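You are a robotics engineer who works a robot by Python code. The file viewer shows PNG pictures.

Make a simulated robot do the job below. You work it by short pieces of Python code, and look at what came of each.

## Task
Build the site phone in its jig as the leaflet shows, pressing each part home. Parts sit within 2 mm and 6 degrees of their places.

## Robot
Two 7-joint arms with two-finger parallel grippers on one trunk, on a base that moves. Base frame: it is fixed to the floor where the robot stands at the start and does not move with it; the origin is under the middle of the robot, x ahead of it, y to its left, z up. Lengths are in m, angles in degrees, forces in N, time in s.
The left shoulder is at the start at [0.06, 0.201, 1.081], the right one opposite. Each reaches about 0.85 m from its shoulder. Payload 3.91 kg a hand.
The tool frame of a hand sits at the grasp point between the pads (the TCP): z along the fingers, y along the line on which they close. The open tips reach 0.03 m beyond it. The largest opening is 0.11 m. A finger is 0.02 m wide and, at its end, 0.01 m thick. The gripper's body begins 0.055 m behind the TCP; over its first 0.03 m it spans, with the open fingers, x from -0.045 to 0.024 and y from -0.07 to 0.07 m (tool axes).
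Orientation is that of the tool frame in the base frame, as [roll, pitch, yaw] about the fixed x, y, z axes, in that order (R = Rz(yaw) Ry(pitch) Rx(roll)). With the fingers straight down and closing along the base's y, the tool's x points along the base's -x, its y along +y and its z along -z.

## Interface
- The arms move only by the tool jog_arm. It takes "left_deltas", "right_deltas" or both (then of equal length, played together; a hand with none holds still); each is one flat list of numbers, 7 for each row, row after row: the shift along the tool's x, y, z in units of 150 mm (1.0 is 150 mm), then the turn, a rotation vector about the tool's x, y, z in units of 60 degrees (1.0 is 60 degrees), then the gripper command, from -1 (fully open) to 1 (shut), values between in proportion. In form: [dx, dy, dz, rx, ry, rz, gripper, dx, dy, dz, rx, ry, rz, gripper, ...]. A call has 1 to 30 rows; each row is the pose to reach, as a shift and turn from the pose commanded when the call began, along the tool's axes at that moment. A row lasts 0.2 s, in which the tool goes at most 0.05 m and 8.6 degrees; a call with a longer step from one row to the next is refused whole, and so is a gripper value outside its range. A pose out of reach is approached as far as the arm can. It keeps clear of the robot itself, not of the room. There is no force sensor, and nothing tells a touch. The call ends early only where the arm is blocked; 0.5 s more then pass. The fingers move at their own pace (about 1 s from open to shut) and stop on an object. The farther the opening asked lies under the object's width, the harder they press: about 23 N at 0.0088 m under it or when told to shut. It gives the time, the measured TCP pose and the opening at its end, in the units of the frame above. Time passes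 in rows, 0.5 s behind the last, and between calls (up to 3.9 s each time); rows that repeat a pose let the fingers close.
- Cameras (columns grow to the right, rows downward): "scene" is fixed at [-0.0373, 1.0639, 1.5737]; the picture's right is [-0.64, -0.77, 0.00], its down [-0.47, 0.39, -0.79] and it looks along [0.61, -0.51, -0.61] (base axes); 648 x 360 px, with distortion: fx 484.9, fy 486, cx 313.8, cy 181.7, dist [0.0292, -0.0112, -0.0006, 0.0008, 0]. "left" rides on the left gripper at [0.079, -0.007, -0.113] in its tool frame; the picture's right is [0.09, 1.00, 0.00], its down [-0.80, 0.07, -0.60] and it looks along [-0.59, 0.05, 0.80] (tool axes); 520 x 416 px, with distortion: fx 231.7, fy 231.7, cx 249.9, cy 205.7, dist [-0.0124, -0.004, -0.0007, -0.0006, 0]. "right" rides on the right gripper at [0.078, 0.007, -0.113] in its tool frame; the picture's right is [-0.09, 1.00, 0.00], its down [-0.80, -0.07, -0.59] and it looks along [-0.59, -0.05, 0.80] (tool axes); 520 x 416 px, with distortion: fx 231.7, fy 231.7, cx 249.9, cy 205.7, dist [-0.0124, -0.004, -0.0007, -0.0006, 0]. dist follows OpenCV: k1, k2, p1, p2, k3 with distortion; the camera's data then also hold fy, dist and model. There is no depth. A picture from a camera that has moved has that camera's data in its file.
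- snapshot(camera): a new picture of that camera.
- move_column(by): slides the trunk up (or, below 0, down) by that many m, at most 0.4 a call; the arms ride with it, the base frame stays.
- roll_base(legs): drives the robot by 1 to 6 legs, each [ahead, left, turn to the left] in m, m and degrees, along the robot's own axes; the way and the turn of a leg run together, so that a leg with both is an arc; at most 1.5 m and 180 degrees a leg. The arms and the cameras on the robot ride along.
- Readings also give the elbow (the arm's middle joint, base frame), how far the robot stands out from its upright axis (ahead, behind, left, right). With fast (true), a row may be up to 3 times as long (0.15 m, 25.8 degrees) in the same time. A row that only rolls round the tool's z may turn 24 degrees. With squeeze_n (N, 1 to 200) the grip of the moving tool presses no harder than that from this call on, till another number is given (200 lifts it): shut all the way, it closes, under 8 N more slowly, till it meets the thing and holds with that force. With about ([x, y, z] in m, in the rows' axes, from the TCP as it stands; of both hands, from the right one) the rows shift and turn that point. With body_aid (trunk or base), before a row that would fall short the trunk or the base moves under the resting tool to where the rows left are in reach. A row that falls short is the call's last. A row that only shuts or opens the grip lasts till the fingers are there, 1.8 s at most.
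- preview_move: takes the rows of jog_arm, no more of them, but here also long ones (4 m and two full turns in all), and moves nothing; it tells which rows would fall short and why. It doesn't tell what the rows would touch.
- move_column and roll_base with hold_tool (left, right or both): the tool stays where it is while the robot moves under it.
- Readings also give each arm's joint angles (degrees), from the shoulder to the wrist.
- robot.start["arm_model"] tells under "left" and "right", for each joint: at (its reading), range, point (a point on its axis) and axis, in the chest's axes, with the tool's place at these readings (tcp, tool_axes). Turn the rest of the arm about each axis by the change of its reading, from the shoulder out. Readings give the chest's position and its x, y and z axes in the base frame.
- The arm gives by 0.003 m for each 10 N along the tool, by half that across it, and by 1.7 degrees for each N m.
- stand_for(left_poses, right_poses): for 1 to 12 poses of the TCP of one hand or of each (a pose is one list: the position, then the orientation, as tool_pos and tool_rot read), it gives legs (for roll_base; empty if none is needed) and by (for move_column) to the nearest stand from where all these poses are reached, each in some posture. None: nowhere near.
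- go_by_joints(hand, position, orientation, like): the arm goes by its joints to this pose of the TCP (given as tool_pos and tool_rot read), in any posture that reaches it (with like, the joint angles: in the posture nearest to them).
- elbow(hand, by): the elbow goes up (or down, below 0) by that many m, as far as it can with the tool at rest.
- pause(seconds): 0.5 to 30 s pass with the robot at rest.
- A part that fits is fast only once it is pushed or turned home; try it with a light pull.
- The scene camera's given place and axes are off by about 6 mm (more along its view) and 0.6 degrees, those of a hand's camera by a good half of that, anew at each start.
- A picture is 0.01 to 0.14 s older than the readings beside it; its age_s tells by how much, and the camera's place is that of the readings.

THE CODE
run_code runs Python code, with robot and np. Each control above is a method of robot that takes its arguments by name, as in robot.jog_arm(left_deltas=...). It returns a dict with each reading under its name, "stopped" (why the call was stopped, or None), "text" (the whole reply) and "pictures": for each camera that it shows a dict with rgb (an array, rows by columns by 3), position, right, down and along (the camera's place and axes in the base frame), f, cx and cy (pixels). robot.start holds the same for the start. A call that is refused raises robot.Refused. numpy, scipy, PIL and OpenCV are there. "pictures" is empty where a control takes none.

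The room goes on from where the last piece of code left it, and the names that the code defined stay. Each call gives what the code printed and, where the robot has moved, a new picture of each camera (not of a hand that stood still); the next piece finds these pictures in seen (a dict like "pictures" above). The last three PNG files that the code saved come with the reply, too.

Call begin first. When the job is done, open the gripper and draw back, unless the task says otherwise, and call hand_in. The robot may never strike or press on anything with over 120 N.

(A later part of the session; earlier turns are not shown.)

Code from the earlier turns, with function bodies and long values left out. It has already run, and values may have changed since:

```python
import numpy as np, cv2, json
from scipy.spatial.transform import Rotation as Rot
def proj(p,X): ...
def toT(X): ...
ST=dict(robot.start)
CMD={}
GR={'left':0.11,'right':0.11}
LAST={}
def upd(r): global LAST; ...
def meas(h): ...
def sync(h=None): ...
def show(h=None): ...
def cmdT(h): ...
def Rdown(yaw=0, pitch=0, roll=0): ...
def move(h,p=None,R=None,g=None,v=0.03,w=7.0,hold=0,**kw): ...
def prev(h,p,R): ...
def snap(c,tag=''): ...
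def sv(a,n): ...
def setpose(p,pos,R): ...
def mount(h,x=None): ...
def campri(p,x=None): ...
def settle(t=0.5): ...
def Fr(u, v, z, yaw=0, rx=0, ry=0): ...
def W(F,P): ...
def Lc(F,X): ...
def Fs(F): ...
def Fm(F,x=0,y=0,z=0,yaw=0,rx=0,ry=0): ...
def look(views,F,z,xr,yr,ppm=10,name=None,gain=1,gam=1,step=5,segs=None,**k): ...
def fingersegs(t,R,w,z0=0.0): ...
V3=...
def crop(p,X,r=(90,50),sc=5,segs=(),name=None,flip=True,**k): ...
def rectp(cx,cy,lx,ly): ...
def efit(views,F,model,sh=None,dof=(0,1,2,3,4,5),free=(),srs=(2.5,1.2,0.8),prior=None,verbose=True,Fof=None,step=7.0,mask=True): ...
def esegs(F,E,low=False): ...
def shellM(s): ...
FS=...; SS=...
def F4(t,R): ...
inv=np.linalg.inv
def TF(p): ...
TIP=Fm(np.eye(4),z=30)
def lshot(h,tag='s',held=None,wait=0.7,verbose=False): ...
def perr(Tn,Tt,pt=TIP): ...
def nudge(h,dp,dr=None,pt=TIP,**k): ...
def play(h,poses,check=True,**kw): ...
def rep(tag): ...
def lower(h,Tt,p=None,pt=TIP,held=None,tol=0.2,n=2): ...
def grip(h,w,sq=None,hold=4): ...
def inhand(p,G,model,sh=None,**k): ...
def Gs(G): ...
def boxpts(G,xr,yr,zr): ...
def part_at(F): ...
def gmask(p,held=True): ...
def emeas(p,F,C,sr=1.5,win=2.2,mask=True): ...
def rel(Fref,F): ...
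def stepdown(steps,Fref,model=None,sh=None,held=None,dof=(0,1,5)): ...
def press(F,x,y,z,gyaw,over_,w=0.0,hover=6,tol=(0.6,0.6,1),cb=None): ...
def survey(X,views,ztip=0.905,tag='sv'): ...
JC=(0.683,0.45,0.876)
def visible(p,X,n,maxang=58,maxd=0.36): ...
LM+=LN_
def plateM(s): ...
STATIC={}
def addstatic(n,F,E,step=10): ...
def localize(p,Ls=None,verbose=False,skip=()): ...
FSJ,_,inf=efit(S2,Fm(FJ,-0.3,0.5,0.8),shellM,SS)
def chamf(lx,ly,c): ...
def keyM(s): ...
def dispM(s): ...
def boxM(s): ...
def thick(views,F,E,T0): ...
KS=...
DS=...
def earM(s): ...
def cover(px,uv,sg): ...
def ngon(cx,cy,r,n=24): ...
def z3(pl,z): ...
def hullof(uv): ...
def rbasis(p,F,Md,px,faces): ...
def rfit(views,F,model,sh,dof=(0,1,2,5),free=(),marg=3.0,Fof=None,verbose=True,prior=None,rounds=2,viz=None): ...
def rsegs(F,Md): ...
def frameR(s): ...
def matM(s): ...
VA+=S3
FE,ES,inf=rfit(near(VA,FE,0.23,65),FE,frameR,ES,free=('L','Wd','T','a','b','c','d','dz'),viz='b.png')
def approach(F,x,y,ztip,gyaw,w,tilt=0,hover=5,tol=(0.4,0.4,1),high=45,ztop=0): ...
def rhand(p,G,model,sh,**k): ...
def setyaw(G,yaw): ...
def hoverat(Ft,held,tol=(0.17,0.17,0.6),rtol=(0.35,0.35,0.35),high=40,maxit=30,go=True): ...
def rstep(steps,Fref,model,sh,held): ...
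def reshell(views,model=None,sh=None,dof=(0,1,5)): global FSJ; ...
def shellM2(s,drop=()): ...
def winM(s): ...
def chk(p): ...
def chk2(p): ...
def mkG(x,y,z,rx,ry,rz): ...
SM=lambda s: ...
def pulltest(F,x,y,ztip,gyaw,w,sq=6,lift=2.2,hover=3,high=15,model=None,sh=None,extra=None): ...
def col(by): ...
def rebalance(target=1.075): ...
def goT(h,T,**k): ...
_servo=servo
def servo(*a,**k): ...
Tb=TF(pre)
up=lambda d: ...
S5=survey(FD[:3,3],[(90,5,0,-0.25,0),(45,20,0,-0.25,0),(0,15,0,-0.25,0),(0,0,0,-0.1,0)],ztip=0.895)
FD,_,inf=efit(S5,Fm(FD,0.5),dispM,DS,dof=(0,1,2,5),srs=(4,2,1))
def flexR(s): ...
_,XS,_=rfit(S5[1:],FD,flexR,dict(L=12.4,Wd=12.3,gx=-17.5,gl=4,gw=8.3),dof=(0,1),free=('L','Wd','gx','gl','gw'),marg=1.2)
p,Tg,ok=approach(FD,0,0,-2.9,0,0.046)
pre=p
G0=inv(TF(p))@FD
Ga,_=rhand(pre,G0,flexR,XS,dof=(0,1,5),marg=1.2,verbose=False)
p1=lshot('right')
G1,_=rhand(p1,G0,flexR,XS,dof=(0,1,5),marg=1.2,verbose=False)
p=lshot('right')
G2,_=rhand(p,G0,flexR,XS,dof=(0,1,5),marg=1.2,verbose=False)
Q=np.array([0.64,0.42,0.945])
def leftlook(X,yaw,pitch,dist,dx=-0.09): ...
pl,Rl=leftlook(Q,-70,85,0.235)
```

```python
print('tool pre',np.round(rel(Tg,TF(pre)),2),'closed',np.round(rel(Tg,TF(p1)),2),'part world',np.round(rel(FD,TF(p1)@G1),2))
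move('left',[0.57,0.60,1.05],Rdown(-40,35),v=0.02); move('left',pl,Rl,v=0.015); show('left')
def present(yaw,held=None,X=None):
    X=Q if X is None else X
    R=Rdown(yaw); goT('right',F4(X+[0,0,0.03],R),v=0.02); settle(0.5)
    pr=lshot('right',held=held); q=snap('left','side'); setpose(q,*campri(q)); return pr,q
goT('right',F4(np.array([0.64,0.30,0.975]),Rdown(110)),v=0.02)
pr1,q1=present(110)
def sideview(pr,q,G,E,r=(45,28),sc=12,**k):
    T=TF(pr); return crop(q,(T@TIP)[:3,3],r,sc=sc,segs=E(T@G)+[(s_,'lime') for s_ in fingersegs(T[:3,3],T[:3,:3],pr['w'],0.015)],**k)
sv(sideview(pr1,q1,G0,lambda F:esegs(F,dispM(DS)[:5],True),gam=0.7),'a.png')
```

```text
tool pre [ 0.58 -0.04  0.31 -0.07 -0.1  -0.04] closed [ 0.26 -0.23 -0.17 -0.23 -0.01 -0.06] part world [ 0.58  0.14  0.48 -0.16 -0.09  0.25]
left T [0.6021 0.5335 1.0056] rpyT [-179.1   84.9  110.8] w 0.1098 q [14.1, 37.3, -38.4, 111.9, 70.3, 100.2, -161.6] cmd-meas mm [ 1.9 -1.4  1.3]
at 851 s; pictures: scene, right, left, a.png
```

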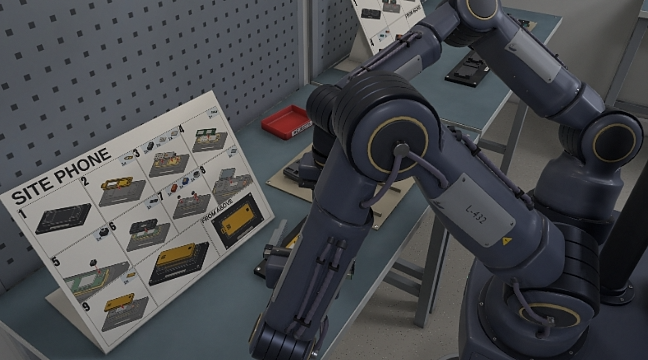

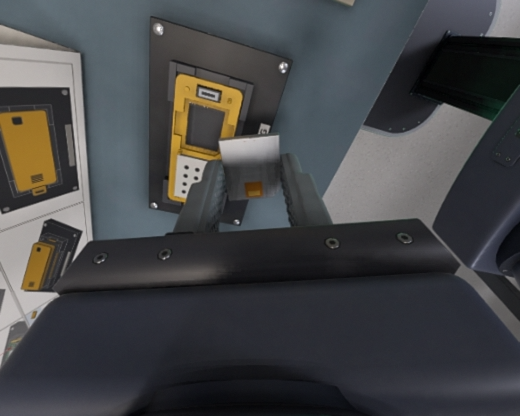

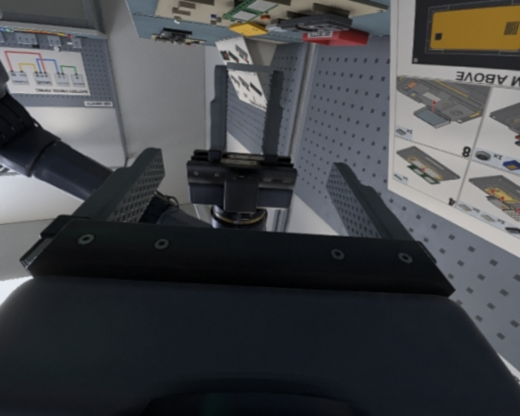

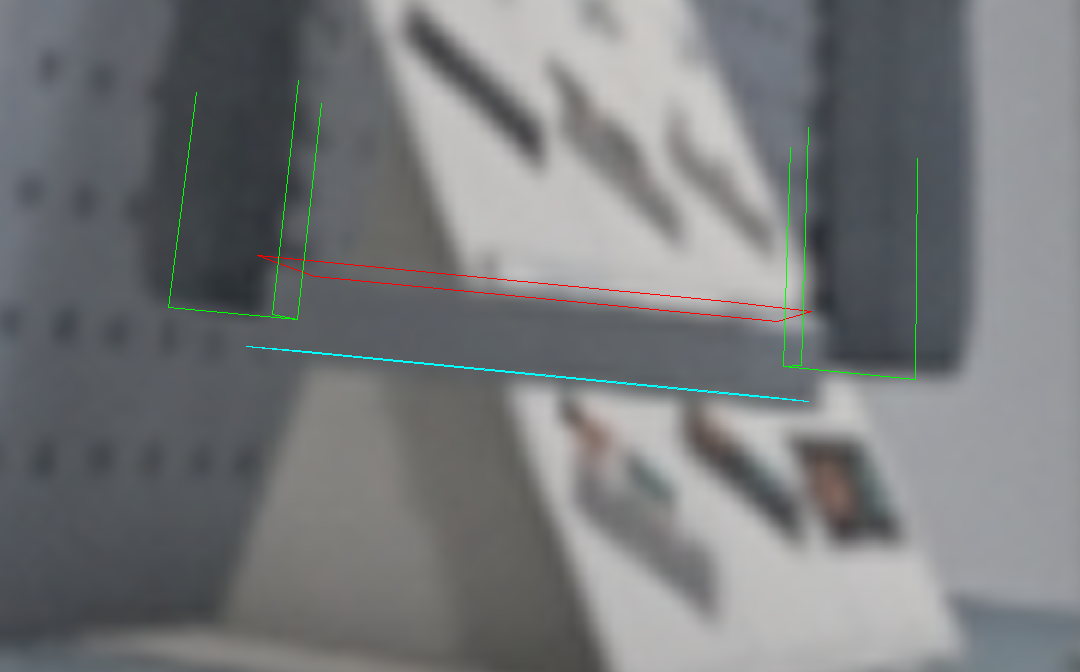

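```python
pr2,q2=present(20)
pr3,q3=present(65)
sv(np.vstack([sideview(a,b,G0,lambda F:esegs(F,dispM(DS)[:5],True),gam=0.7,r=(50,22)) for a,b in((pr2,q2),(pr3,q3))]),'a.png')
```

```text
at 858 s; pictures: scene, right, a.png
```

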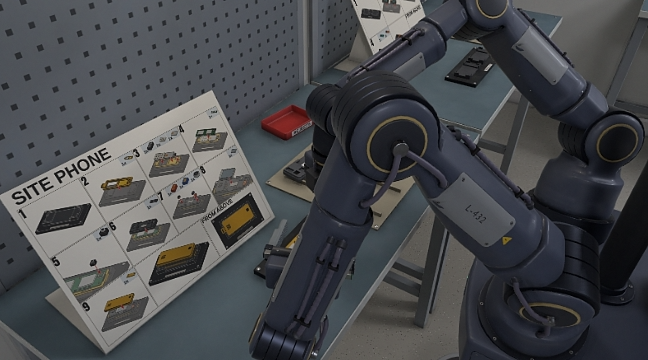

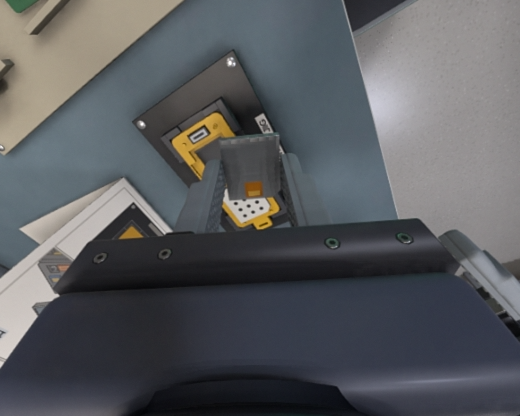

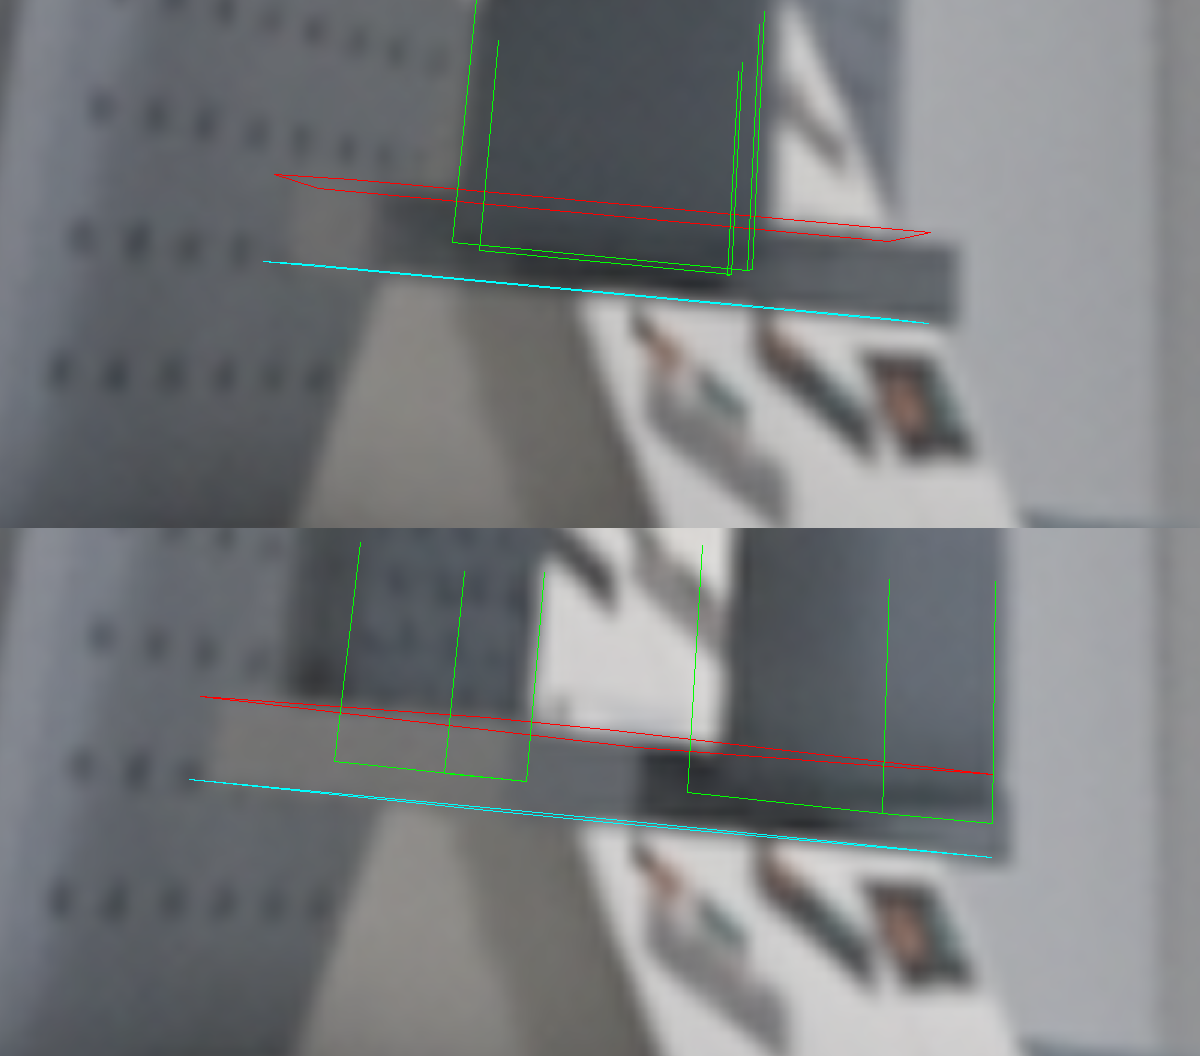

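```python
def zedge(q,F,a,b,sr=2.0,win=1.8):
    # vertical offset (mm along F's z) of a straight edge a-b (mm in F) seen in q, per chunk
    a=np.array(a,float);b=np.array(b,float); n=max(1,int(np.linalg.norm(b-a)/4)); f=np.arange(n+1)[:,None]/n; P_=a+(b-a)*f
    C=(P_[:-1],P_[1:],np.zeros(n),np.tile([0,0,1.],(n,1)),np.zeros(n,int),None); out=[]
    for i,nn,val,sg,dd in emeas(q,F,C,sr,win=win,mask=False):
        m=(C[0][i]+C[1][i])/2; u0=proj(q,W(F,m))@nn; k=proj(q,W(F,m+[0,0,1]))@nn-u0
        if sg<0.2: out.append((round(float(i)),round(float((val-u0)/k),2)))
    return out
T1=TF(pr1)
for sg in(-1,1): print('tip',sg,zedge(q1,T1,(-10,sg*21,30),(-10,sg*28,30)))
print('q1 bottom',zedge(q1,T1@G0,(-23,-13,-5.5),(-23,19,-5.5)))
print('q1 top',zedge(q1,T1@G0,(-23,-13,0),(-23,19,0)))
for a,b in((pr2,q2),(pr3,q3)):
    F=TF(a)@G0; sy=np.sign(Lc(F,b['position'])[1])
    print('bottom',zedge(b,F,(-17,sy*19,-5.5),(23,sy*19,-5.5)))
```

```text
tip -1 [(0, -0.1)]
tip 1 [(0, 0.25)]
q1 bottom [(0, -0.22), (1, -0.48), (2, -0.23), (3, -0.34), (5, -0.57), (6, -0.63)]
q1 top [(0, -0.74), (1, -0.69), (2, -0.53), (3, -0.53)]
bottom [(0, -0.06), (1, 0.03), (2, 0.01), (3, 0.06), (4, 0.14), (5, 0.26), (6, 0.04), (7, 0.2), (8, 0.05)]
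bottom [(0, 0.19), (1, 0.17), (2, 0.05), (3, 0.09), (4, 0.24), (5, 0.05), (6, 0.15), (8, -0.0), (9, -0.44)]
at 858 s; pictures: none, as the robot has not moved
```

```python
pl2,Rl2=leftlook(np.array([0.683,0.44,0.882]),-70,66,0.275); print(pl2)
move('left',pl2,Rl2,v=0.015); show('left')
G=mkG(0.55,0.03,26.55,0.07,0.1,0.0)
held=[boxpts(G,(-23.5,23.5),(-19.5,19.5),(-5.6,0.5))]
rebalance()
goT('right',Fm(FSJ,23,0,45)@inv(G),v=0.02); p=lshot('right',held=held); reshell([p],SM); FtD=Fm(FSJ,23,0,0)
Gq,_=rhand(p,G,flexR,XS,dof=(0,1),marg=1.2,verbose=False); print(Gs(Gq))
p,ok=hoverat(Fm(FtD,z=7.5),held,tol=(0.17,0.17,0.6),rtol=(0.3,0.3,0.2),high=20)
Fq,_,inf=efit([p],FSJ,SM,SS,dof=(0,1,5),mask='held',verbose=False); print('shell now',np.round(rel(FSJ,Fq),2),inf['n'])
print(np.round(rel(FtD,TF(p)@G),2))
crop(p,FtD[:3,3],(75,70),sc=7,segs=esegs(TF(p)@G,dispM(DS),True)+[(s_,'lime') for s_ in esegs(FSJ,shellM(SS))],name='a.png',gam=0.8);
q=snap('left'); setpose(q,*campri(q)); localize(q,verbose=True)
crop(q,FtD[:3,3],(70,35),sc=9,segs=esegs(TF(p)@G,dispM(DS)[:5],True)+[(s_,'lime') for s_ in esegs(FSJ,shellM(SS))],name='b.png',gam=0.7);
```

```text
[0.6431 0.5628 0.9918]
left T [0.641  0.5639 0.9894] rpyT [180.  66. 110.] w 0.1098 q [10.3, 33.6, -38.5, 103.3, 63.4, 85.3, -148.8] cmd-meas mm [ 2.1 -1.1  2.4]
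shell in jig [-0.07  0.57  0.75  0.04  0.02 -0.21] n 25 med 0.07
in tool: [ 0.46  0.22 26.55] rot [ 0.07  0.1  -0.  ]
servo True its 0 n (12, 35) med 0.13 first [ 0.63  0.31 -0.88 -0.1  -0.09  0.32] last [ 0.63  0.31 -0.88 -0.1  -0.09  0.32]
servo False its 30 n (12, 23) med 0.12 first [-0.29 -0.31 -1.5  -0.14 -0.1   0.31] last [ 0.72 -0.34 -0.37  0.05 -0.17  0.02]
shell now [-0.05 -0.14  0.    0.    0.    0.15] 12
[-0.33 -0.72  7.87 -0.17 -0.05 -0.02]
loc 450 left n (5, 71) med 0.27 prior [ 0.21  0.39  0.42 -0.01  0.02  0.05]
at 908 s; pictures: scene, right, left, a.png, b.png
```

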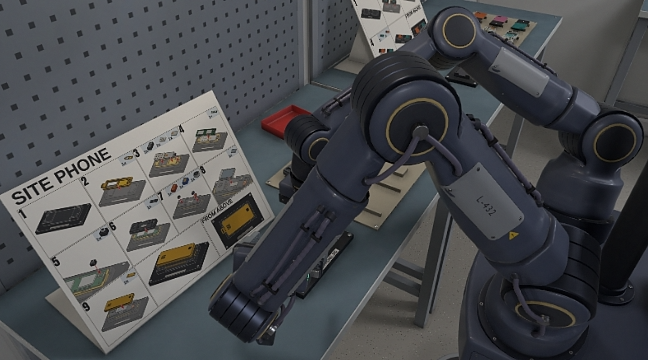

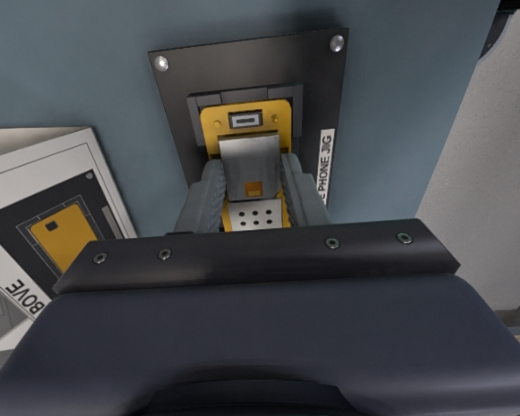

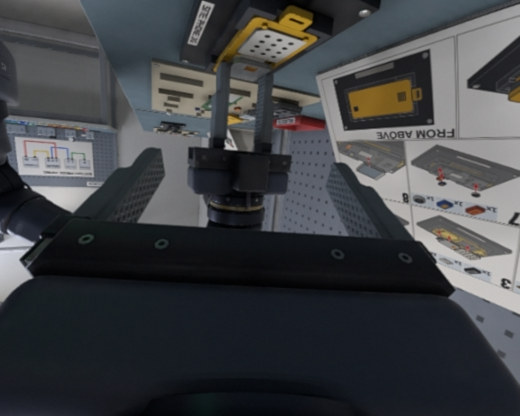

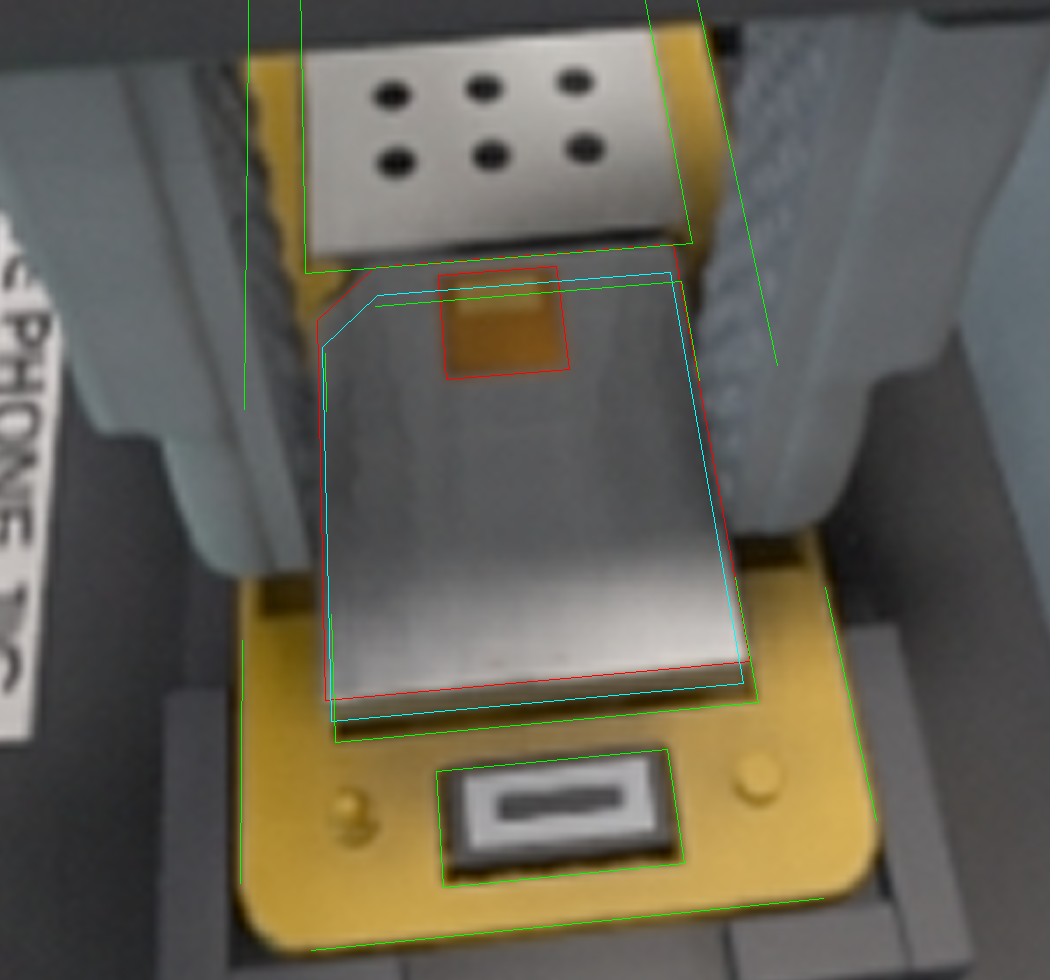

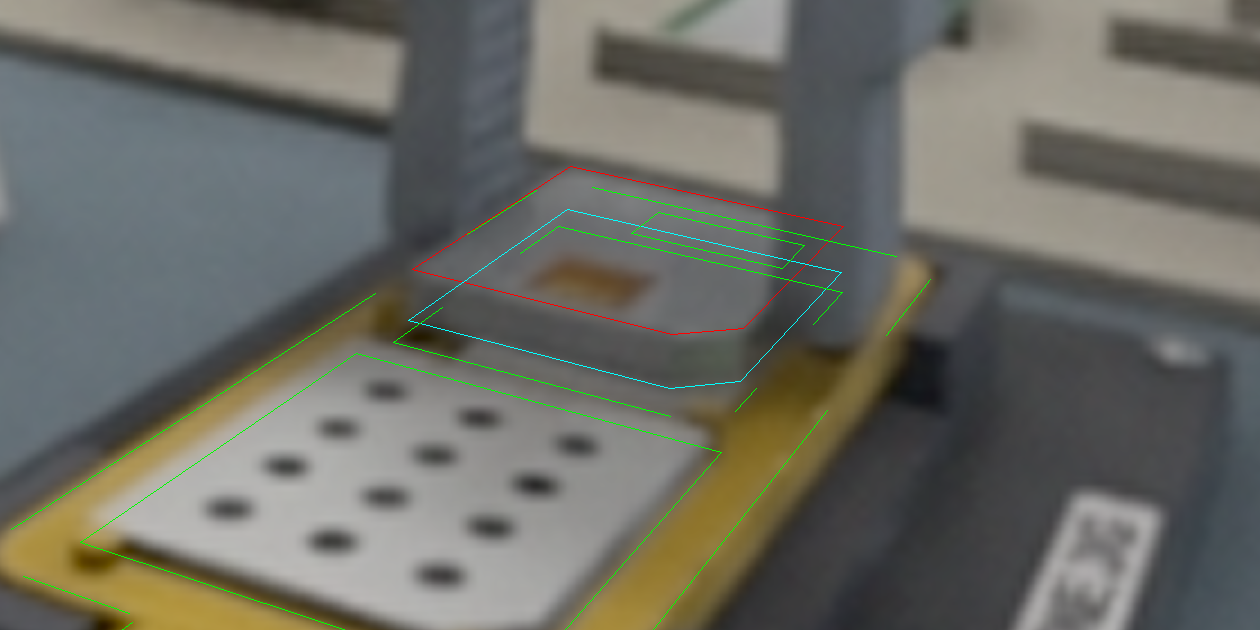

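```python
def _servo(h,Tt,tol=(0.25,0.25,0.8),rtol=0.25,maxit=20,held=None,pt=TIP,verbose=False,errf=None,up=0.0015):
    log=[]; k=0
    for it in range(maxit+1):
        p=lshot(h,held=held); dp,dr=errf(p) if errf else perr(TF(p),Tt,pt)
        log.append(np.round(np.r_[dp*1000,np.degrees(dr)],2))
        if verbose: print(' it',it,'n',p['nlm'],'med %.2f'%p['med'],log[-1])
        ok=(abs(dp)*1000<tol).all() and (abs(np.degrees(dr))<rtol).all()
        if ok or it==maxit or np.linalg.norm(dp)>0.008: break
        if np.linalg.norm(dp)>0.002: g=0.95; k=1
        else: k+=1; g=max(0.25,1/(k+0.5))
        c,R=cmdT(h); piv=c+R@pt[:3,3]
        R2=Rot.from_rotvec(dr*(0.9 if abs(np.degrees(dr)).max()>0.6 else 0.5)).as_matrix()@R if (abs(np.degrees(dr))>np.array(rtol)*0.9).any() else R
        c2=piv+g*dp-R2@pt[:3,3]
        play(h,[(c2+[0,0,up],R2,GR[h]),(c2,R2,GR[h])],check=False)
    print('servo',ok,'its',it,'n',p['nlm'],'med %.2f'%p['med'],'first',log[0],'last',log[-1],'sd',np.std(log,0).round(2) if it>8 else '')
    return p,ok
G[1,3]=0.00012; G[0,3]=0.0005
p,ok=hoverat(Fm(FtD,y=-0.05,z=7.3),held,tol=(0.2,0.2,0.9),rtol=(0.35,0.35,0.25),go=False,maxit=45)
def rstep2(steps,Fref,model,sh,held,marg=0.3):
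    tot=0
    for s_ in steps:
        col(-s_/1000); tot+=s_; p=lshot('right',held=held); Gq,inf=rhand(p,G,model,sh,dof=(0,1),marg=marg,verbose=False,rounds=1)
        print('down %.1f'%tot,np.round(rel(Fref,TF(p)@G),2),'n',p['nlm'],'w',p['w'],'slip',np.round(rel(G,Gq)[:2],2))
    return p
if ok:
    z=rel(FtD,TF(p)@G)[2]
    p=rstep2([z-3.9],FtD,flexR,XS,held,1.2)
    Fq,_,inf=efit([p],FSJ,SM,SS,dof=(0,1,5),mask='held',verbose=False); print('shell now',np.round(rel(FSJ,Fq),2),inf['n'])
crop(p,FtD[:3,3],(75,70),sc=7,segs=esegs(TF(p)@G,dispM(DS),True)+[(s_,'lime') for s_ in esegs(FSJ,shellM(SS))],name='a.png',gam=0.8);
q=snap('left'); setpose(q,*campri(q)); localize(q,verbose=True)
crop(q,FtD[:3,3],(70,35),sc=9,segs=esegs(TF(p)@G,dispM(DS)[:5]),name='b.png',gam=0.7);
```

```text
servo True its 11 n (12, 23) med 0.11 first [ 0.76 -0.38 -0.57  0.05 -0.17  0.02] last [ 0.09 -0.14  0.39  0.11 -0.17  0.02] sd [0.25 0.43 0.57 0.02 0.01 0.01]
down 3.0 [ 0.11 -0.23  3.92 -0.21 -0.12 -0.01] n (14, 31) w 0.0374 slip [ 0.05 -0.09]
shell now [ 0.16 -0.2   0.   -0.    0.   -0.05] 12
loc 464 left n (5, 69) med 0.18 prior [0.48 0.15 0.26 0.02 0.03 0.03]
at 926 s; pictures: scene, right, a.png, b.png
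```

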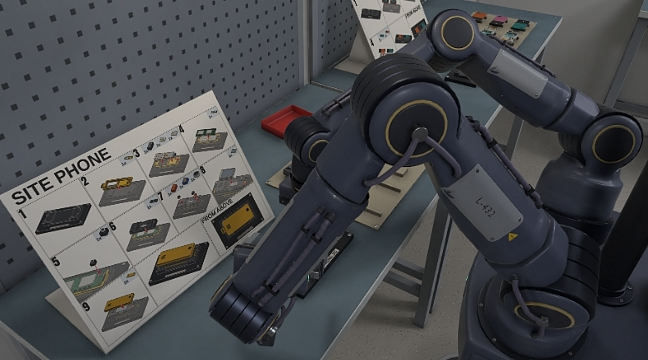

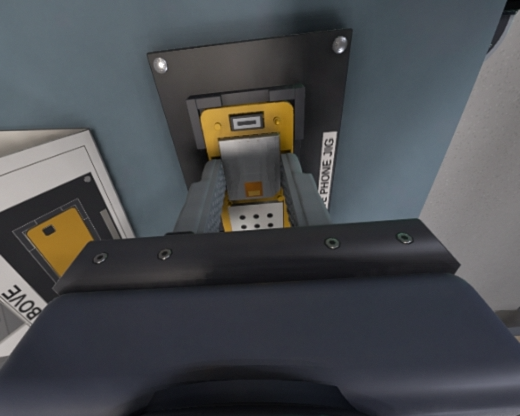

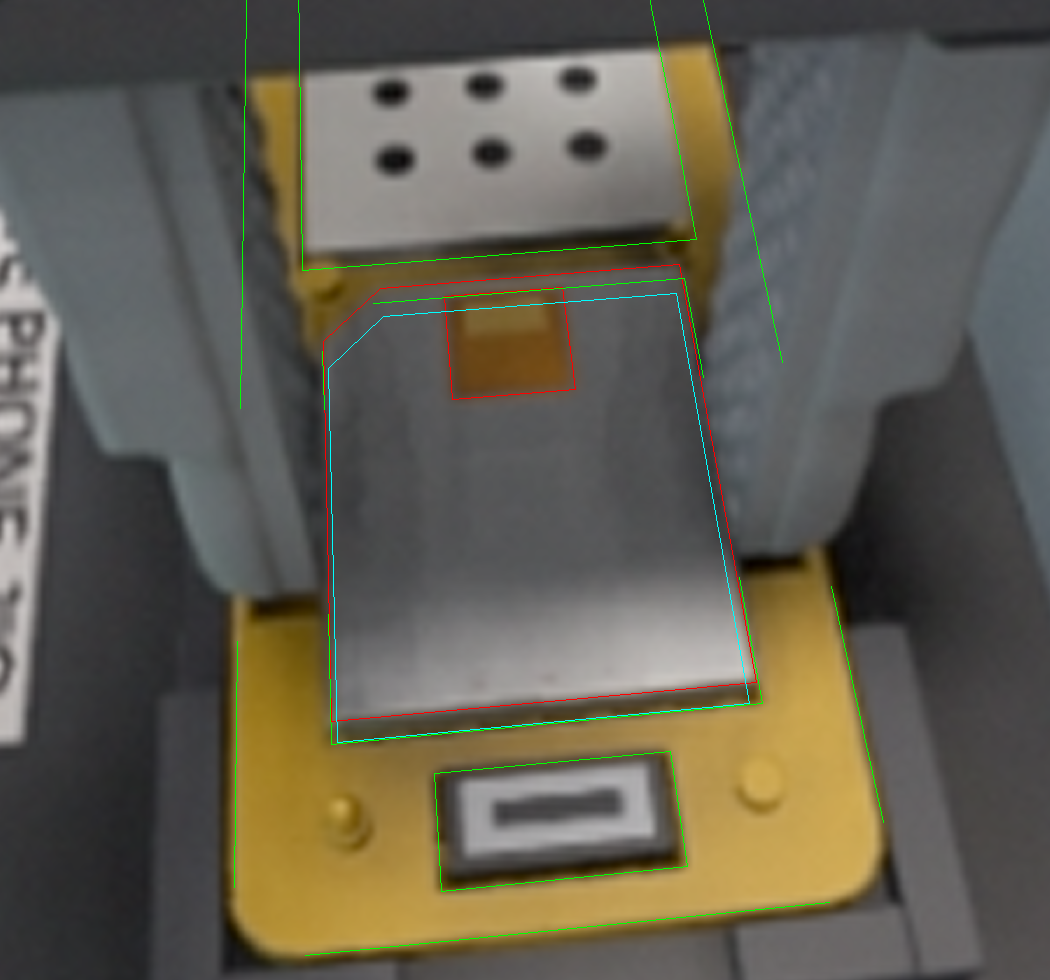

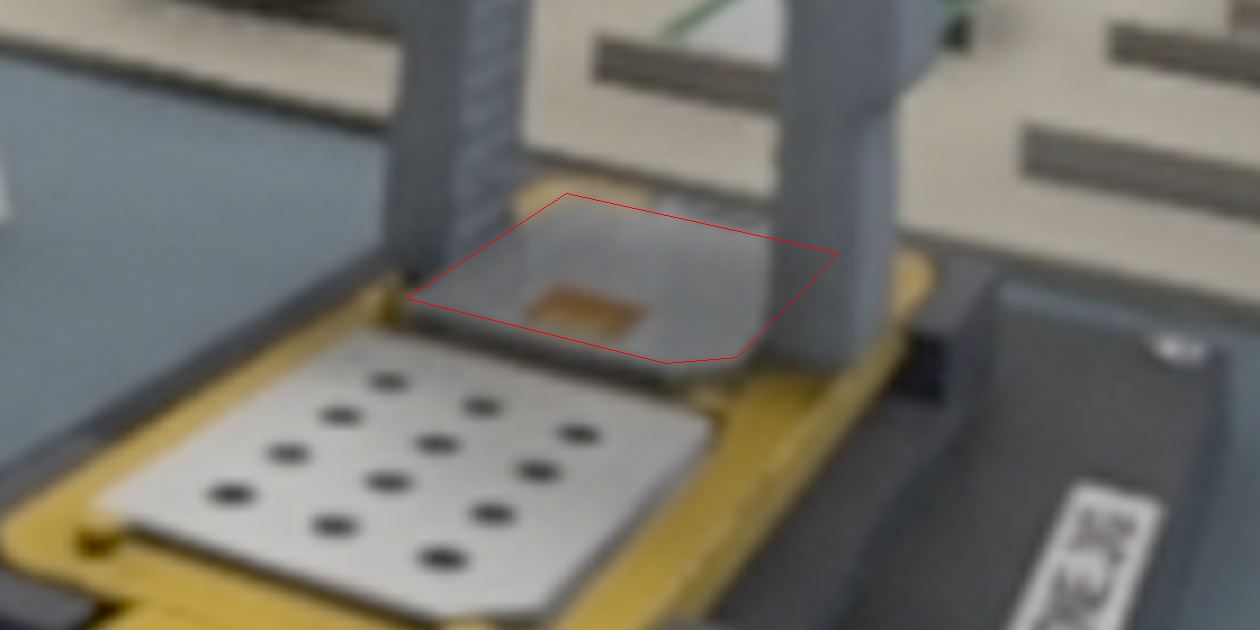

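```python
grip('right',0.045); col(0.012); p=lshot('right')
SM=lambda s:shellM2(s,('ear','key','disp'))
reshell([p],SM); FtD=Fm(FSJ,23,0,0)
Fq,_,_=rfit([p],Fm(FtD,z=2.0),flexR,XS,dof=(0,1,5),marg=1.2,verbose=False); print('display (z assumed 2)',np.round(rel(FtD,Fq),2))
nudge('right',np.array([0,0,0.012]),v=0.012); move('right',g=0.0,squeeze_n=20,hold=3)
p=press(FtD,2,0,1.6,0,[1,6,12,6])
nudge('right',np.array([0,0,0.012]),v=0.012); rebalance(); p=lshot('right'); reshell([p],SM); FtD=Fm(FSJ,23,0,0)
o=pulltest(FtD,0,0,0.1,0,0.044)
for q in o:
    Fq,_,_=rfit([q],Fm(FtD,z=2.0),flexR,XS,dof=(0,1),marg=1.2,verbose=False); print('display apparent',np.round(rel(FtD,Fq)[:2],2))
```

```text
shell in jig [-0.02  0.36  0.75  0.04  0.02 -0.32] n 14 med 0.08
display (z assumed 2) [-0.31 -0.2   2.    0.    0.    0.19]
servo True its 1 n (23, 48) med 0.13 first [-1.62  0.09 -1.37 -0.05 -0.06 -0.07] last [-0.29 -0.1  -0.11 -0.05 -0.06 -0.07] sd 
 aim 1.0 under: tip [ 2.18 -0.03  1.58] force ~3 N n (21, 46) tilt [-0.1   0.01  0.4 ]
 aim 6.0 under: tip [ 2.17 -0.02  1.56] force ~20 N n (21, 47) tilt [-0.08  0.01  0.4 ]
 aim 12.0 under: tip [ 2.16 -0.03  1.52] force ~40 N n (21, 47) tilt [-0.02 -0.01  0.41]
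 aim 6.0 under: tip [2.11 0.04 1.58] force ~20 N n (21, 46) tilt [-0.08  0.    0.41]
shell in jig [-0.13  0.23  0.75  0.04  0.02 -0.09] n 12 med 0.03
servo True its 0 n (12, 23) med 0.09 first [-0.06 -0.9  -0.18 -0.18  0.06 -0.04] last [-0.06 -0.9  -0.18 -0.18  0.06 -0.04] sd 
servo True its 2 n (11, 29) med 0.12 first [ 0.86 -0.35  0.66 -0.17  0.07 -0.05] last [ 0.14 -0.09 -0.17 -0.16  0.06 -0.06] sd 
lowered: err [-0.   -0.69  0.18] [-0.17  0.09 -0.04] n (11, 30)
grip 0.0375
  tip [-0.68  0.29  0.36] shell there [-0.19 -0.09  1.27 -0.    3.45 -0.04] w 0.0375 12 0.04
  tip [-0.88  0.08  1.91] shell there [-0.18 -0.29  0.85 -0.01  2.56 -0.14] w 0.0375 12 0.02
  tip [-0.49  0.02 -0.16] shell there [ 0.07 -0.25  1.04 -0.    3.21 -0.12] w 0.0375 12 0.03
display apparent [0.18 0.07]
display apparent [-1.08 -0.07]
display apparent [ 0.4  -0.21]
at 960 s; pictures: scene, right, left, pull.png
```

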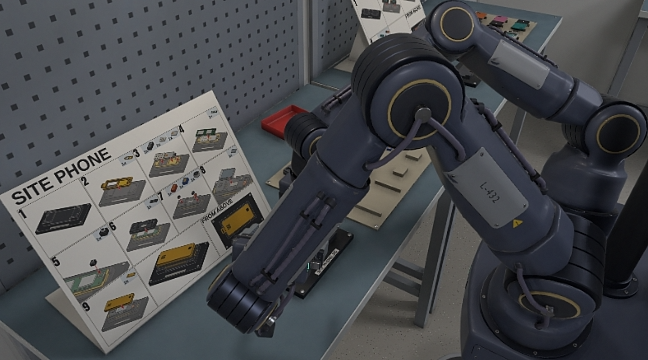

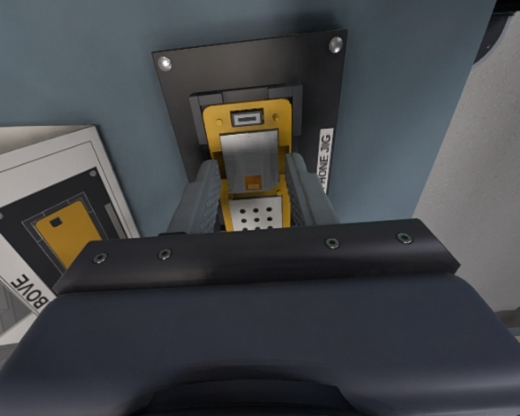

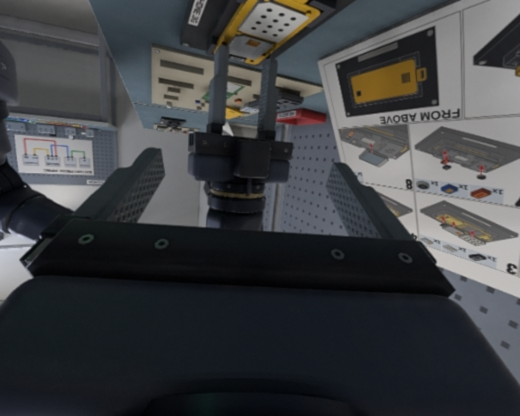

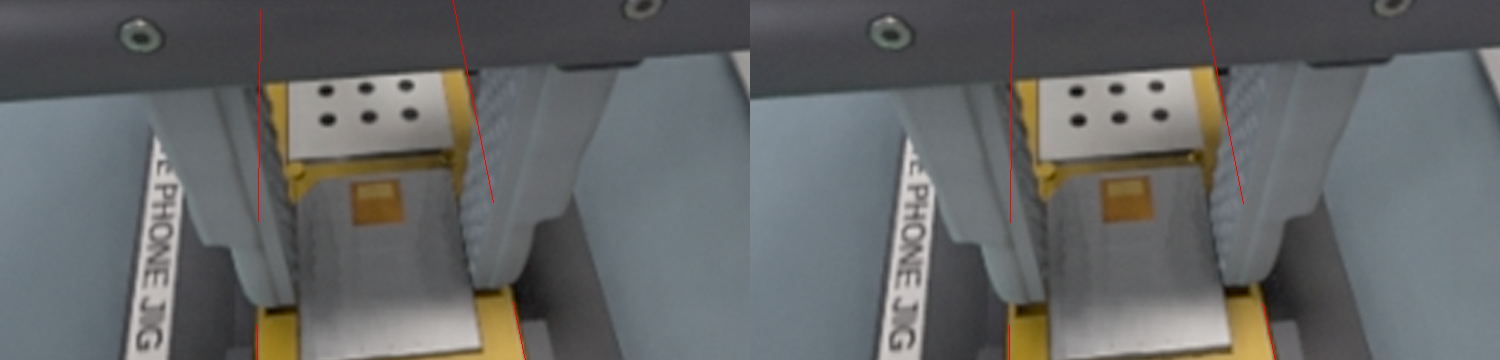

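```python
nudge('right',np.array([0,0,0.012]),v=0.012); p=lshot('right'); reshell([p],SM); FtD=Fm(FSJ,23,0,0); move('right',g=0.0,squeeze_n=20,hold=3)
p=press(FtD,2,0,1.6,0,[1,6,11])
nudge('right',np.array([0,0,0.04]),v=0.015); rebalance()
LPARK=(np.array([0.60,0.66,1.04]),Rdown(-60,50))
move('left',*LPARK,v=0.02); move('right',g=0.11,hold=3)
S6=survey(JC,[(90,10,0,-0.25,0),(45,22,0,-0.25,0),(0,28,0,-0.3,0),(0,0,0,-0.35,0),(-45,12,0,-0.25,0),(-85,12,0,-0.25,0)],ztip=0.895)
reshell(S6,SM)
Fq,_,inf=efit(S6,Fm(FSJ,-31,0,2),keyM,dict(KS,T=2.0),srs=(2,1),verbose=False); print('key',np.round(rel(FSJ,Fq),2))
Fq,_,inf=efit(S6,Fm(FSJ,23,0,2),dispM,dict(DS,T=2.0),srs=(2,1),verbose=False); print('disp',np.round(rel(FSJ,Fq),2))
Fq,_,_=rfit(S6,Fm(FSJ,55,0,1.95),frameR,dict(ES,T=2.0),dof=(0,1,2,5),marg=0.3,verbose=False); print('ear',np.round(rel(FSJ,Fq),2))
look(S6,FSJ,2.0,(-82,72),(-35,35),name='a.png',maxang=35)
crop(S6[2],JC,(125,50),sc=6,name='b.png');
```

```text
shell in jig [ 0.12  0.14  0.75  0.04  0.02 -0.23] n 13 med 0.08
servo True its 2 n (23, 48) med 0.14 first [ 0.94  0.01  0.58  0.11  0.03 -0.2 ] last [-0.54  0.14 -0.16  0.12  0.02 -0.22] sd 
 aim 1.0 under: tip [2.36 0.61 1.56] force ~3 N n (21, 45) tilt [ 0.1   0.02 -0.21]
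 aim 6.0 under: tip [2.36 0.61 1.53] force ~20 N n (21, 45) tilt [ 0.09  0.03 -0.2 ]
 aim 11.0 under: tip [2.33 0.61 1.5 ] force ~36 N n (21, 46) tilt [ 0.09  0.03 -0.19]
survey [((24, 62), 0.13), ((11, 54), 0.18), ((6, 64), 0.14), ((21, 78), 0.12), ((14, 54), 0.11), ((23, 62), 0.11)] [-50.5, 71.0, -14.9, 59.4, -10.0, 72.1, 132.2]
shell in jig [ 0.11  0.28  0.75  0.04  0.02 -0.16] n 189 med 0.12
key [-31.44   0.33   1.93   0.14   0.06  -0.06]
disp [22.63  0.09  2.14  1.13 -0.5  -0.17]
ear [54.64  0.14  2.01  0.    0.    0.04]
at 993 s; pictures: scene, right, left, a.png, b.png
```

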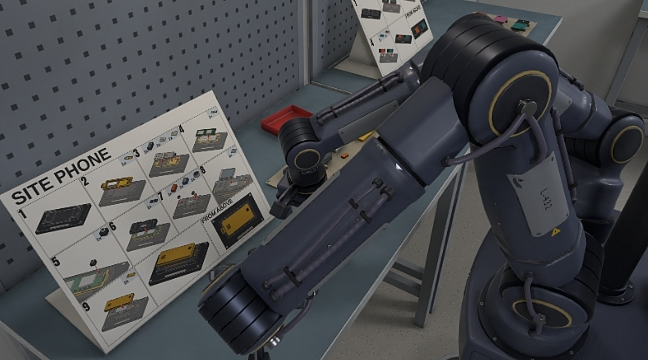

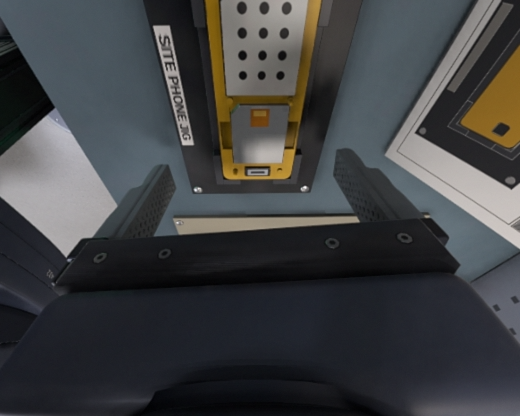

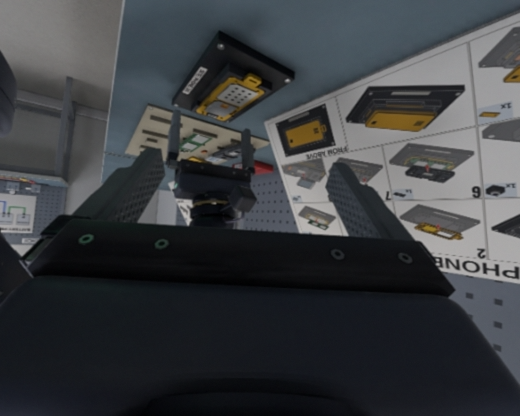

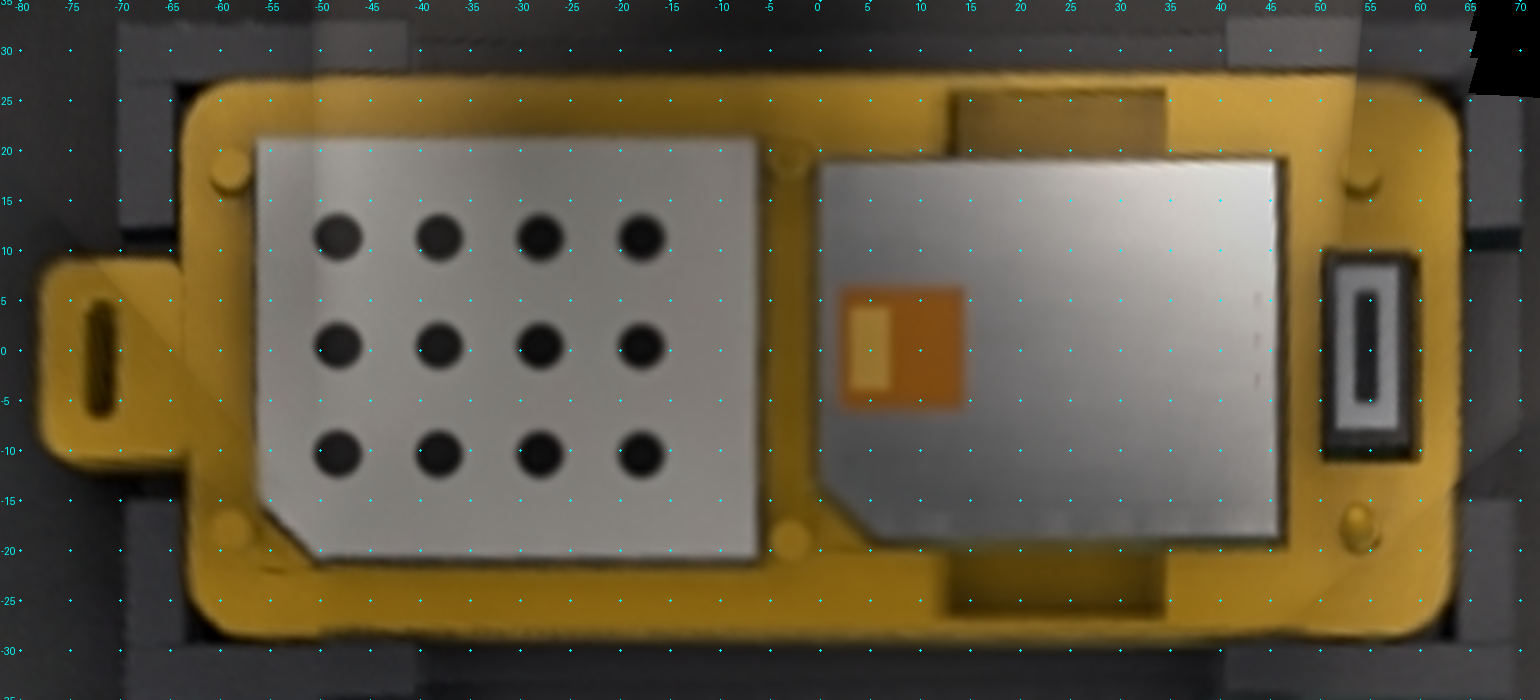

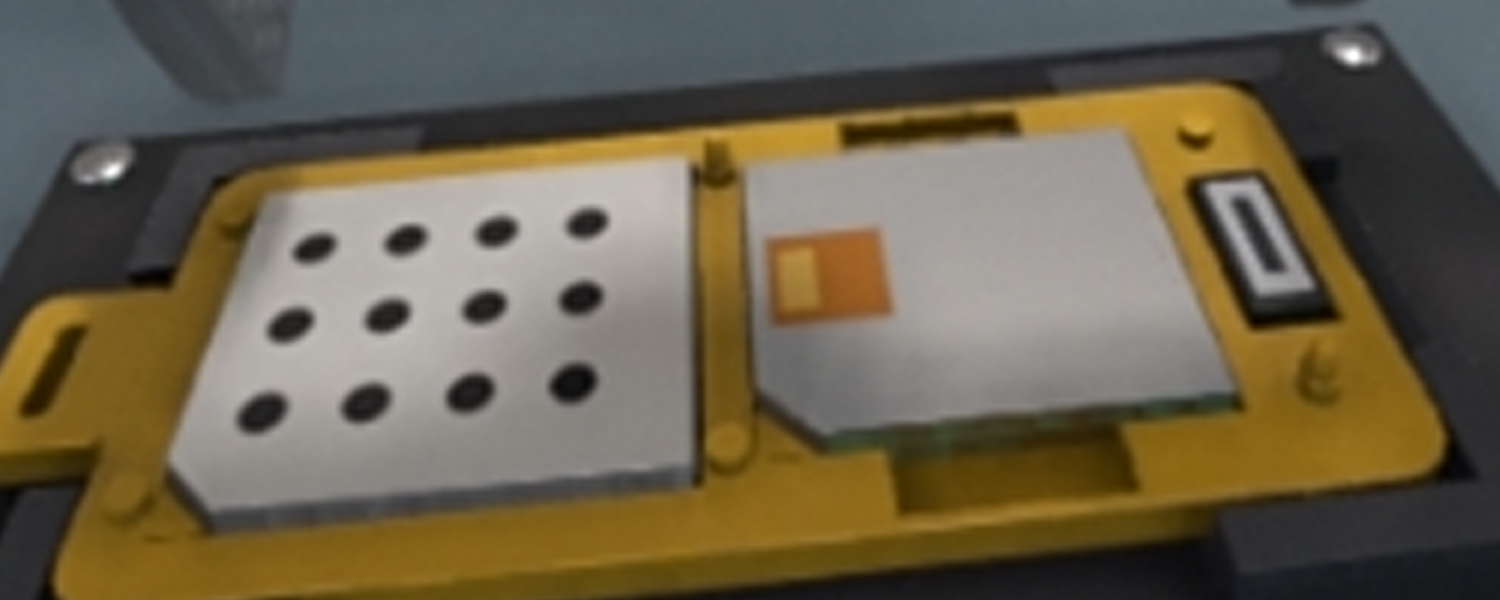

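```python
def pinsegs(F,x,y,zb=2.3,rb=2,rp=1.2,zp=5,zt=7):
    return [W(F,z3(ngon(x,y,rb)+[ngon(x,y,rb)[0]],zb)),(W(F,z3(ngon(x,y,rp)+[ngon(x,y,rp)[0]],zp)),'cyan'),(W(F,[[x,y,zp],[x,y,zt]]),'lime')]
rows=[]
for (x,y) in((-3,19),(54,-18),(54,18)):
    rows.append(np.hstack([crop(q,W(F,[x,y,3]),(10,12),sc=14,segs=pinsegs(F,x,y),gam=0.8) for q,F in((V3[0],FS),(S6[2],FSJ),(S6[1],FSJ),(S6[3],FSJ),(S6[0],FSJ))]))
sv(np.vstack(rows),'a.png')
PL=[L['X'] for L in LM if L.get('live',True) and 0.69<L['X'][0]<0.76 and 0.14<L['X'][1]<0.27]
FP=Fr(720,196,17.3,-5.5,0,-10)
look(VA,FP,0,(-70,70),(-33,33),name='b.png',maxang=35);
```

```text
at 993 s; pictures: a.png, b.png
```

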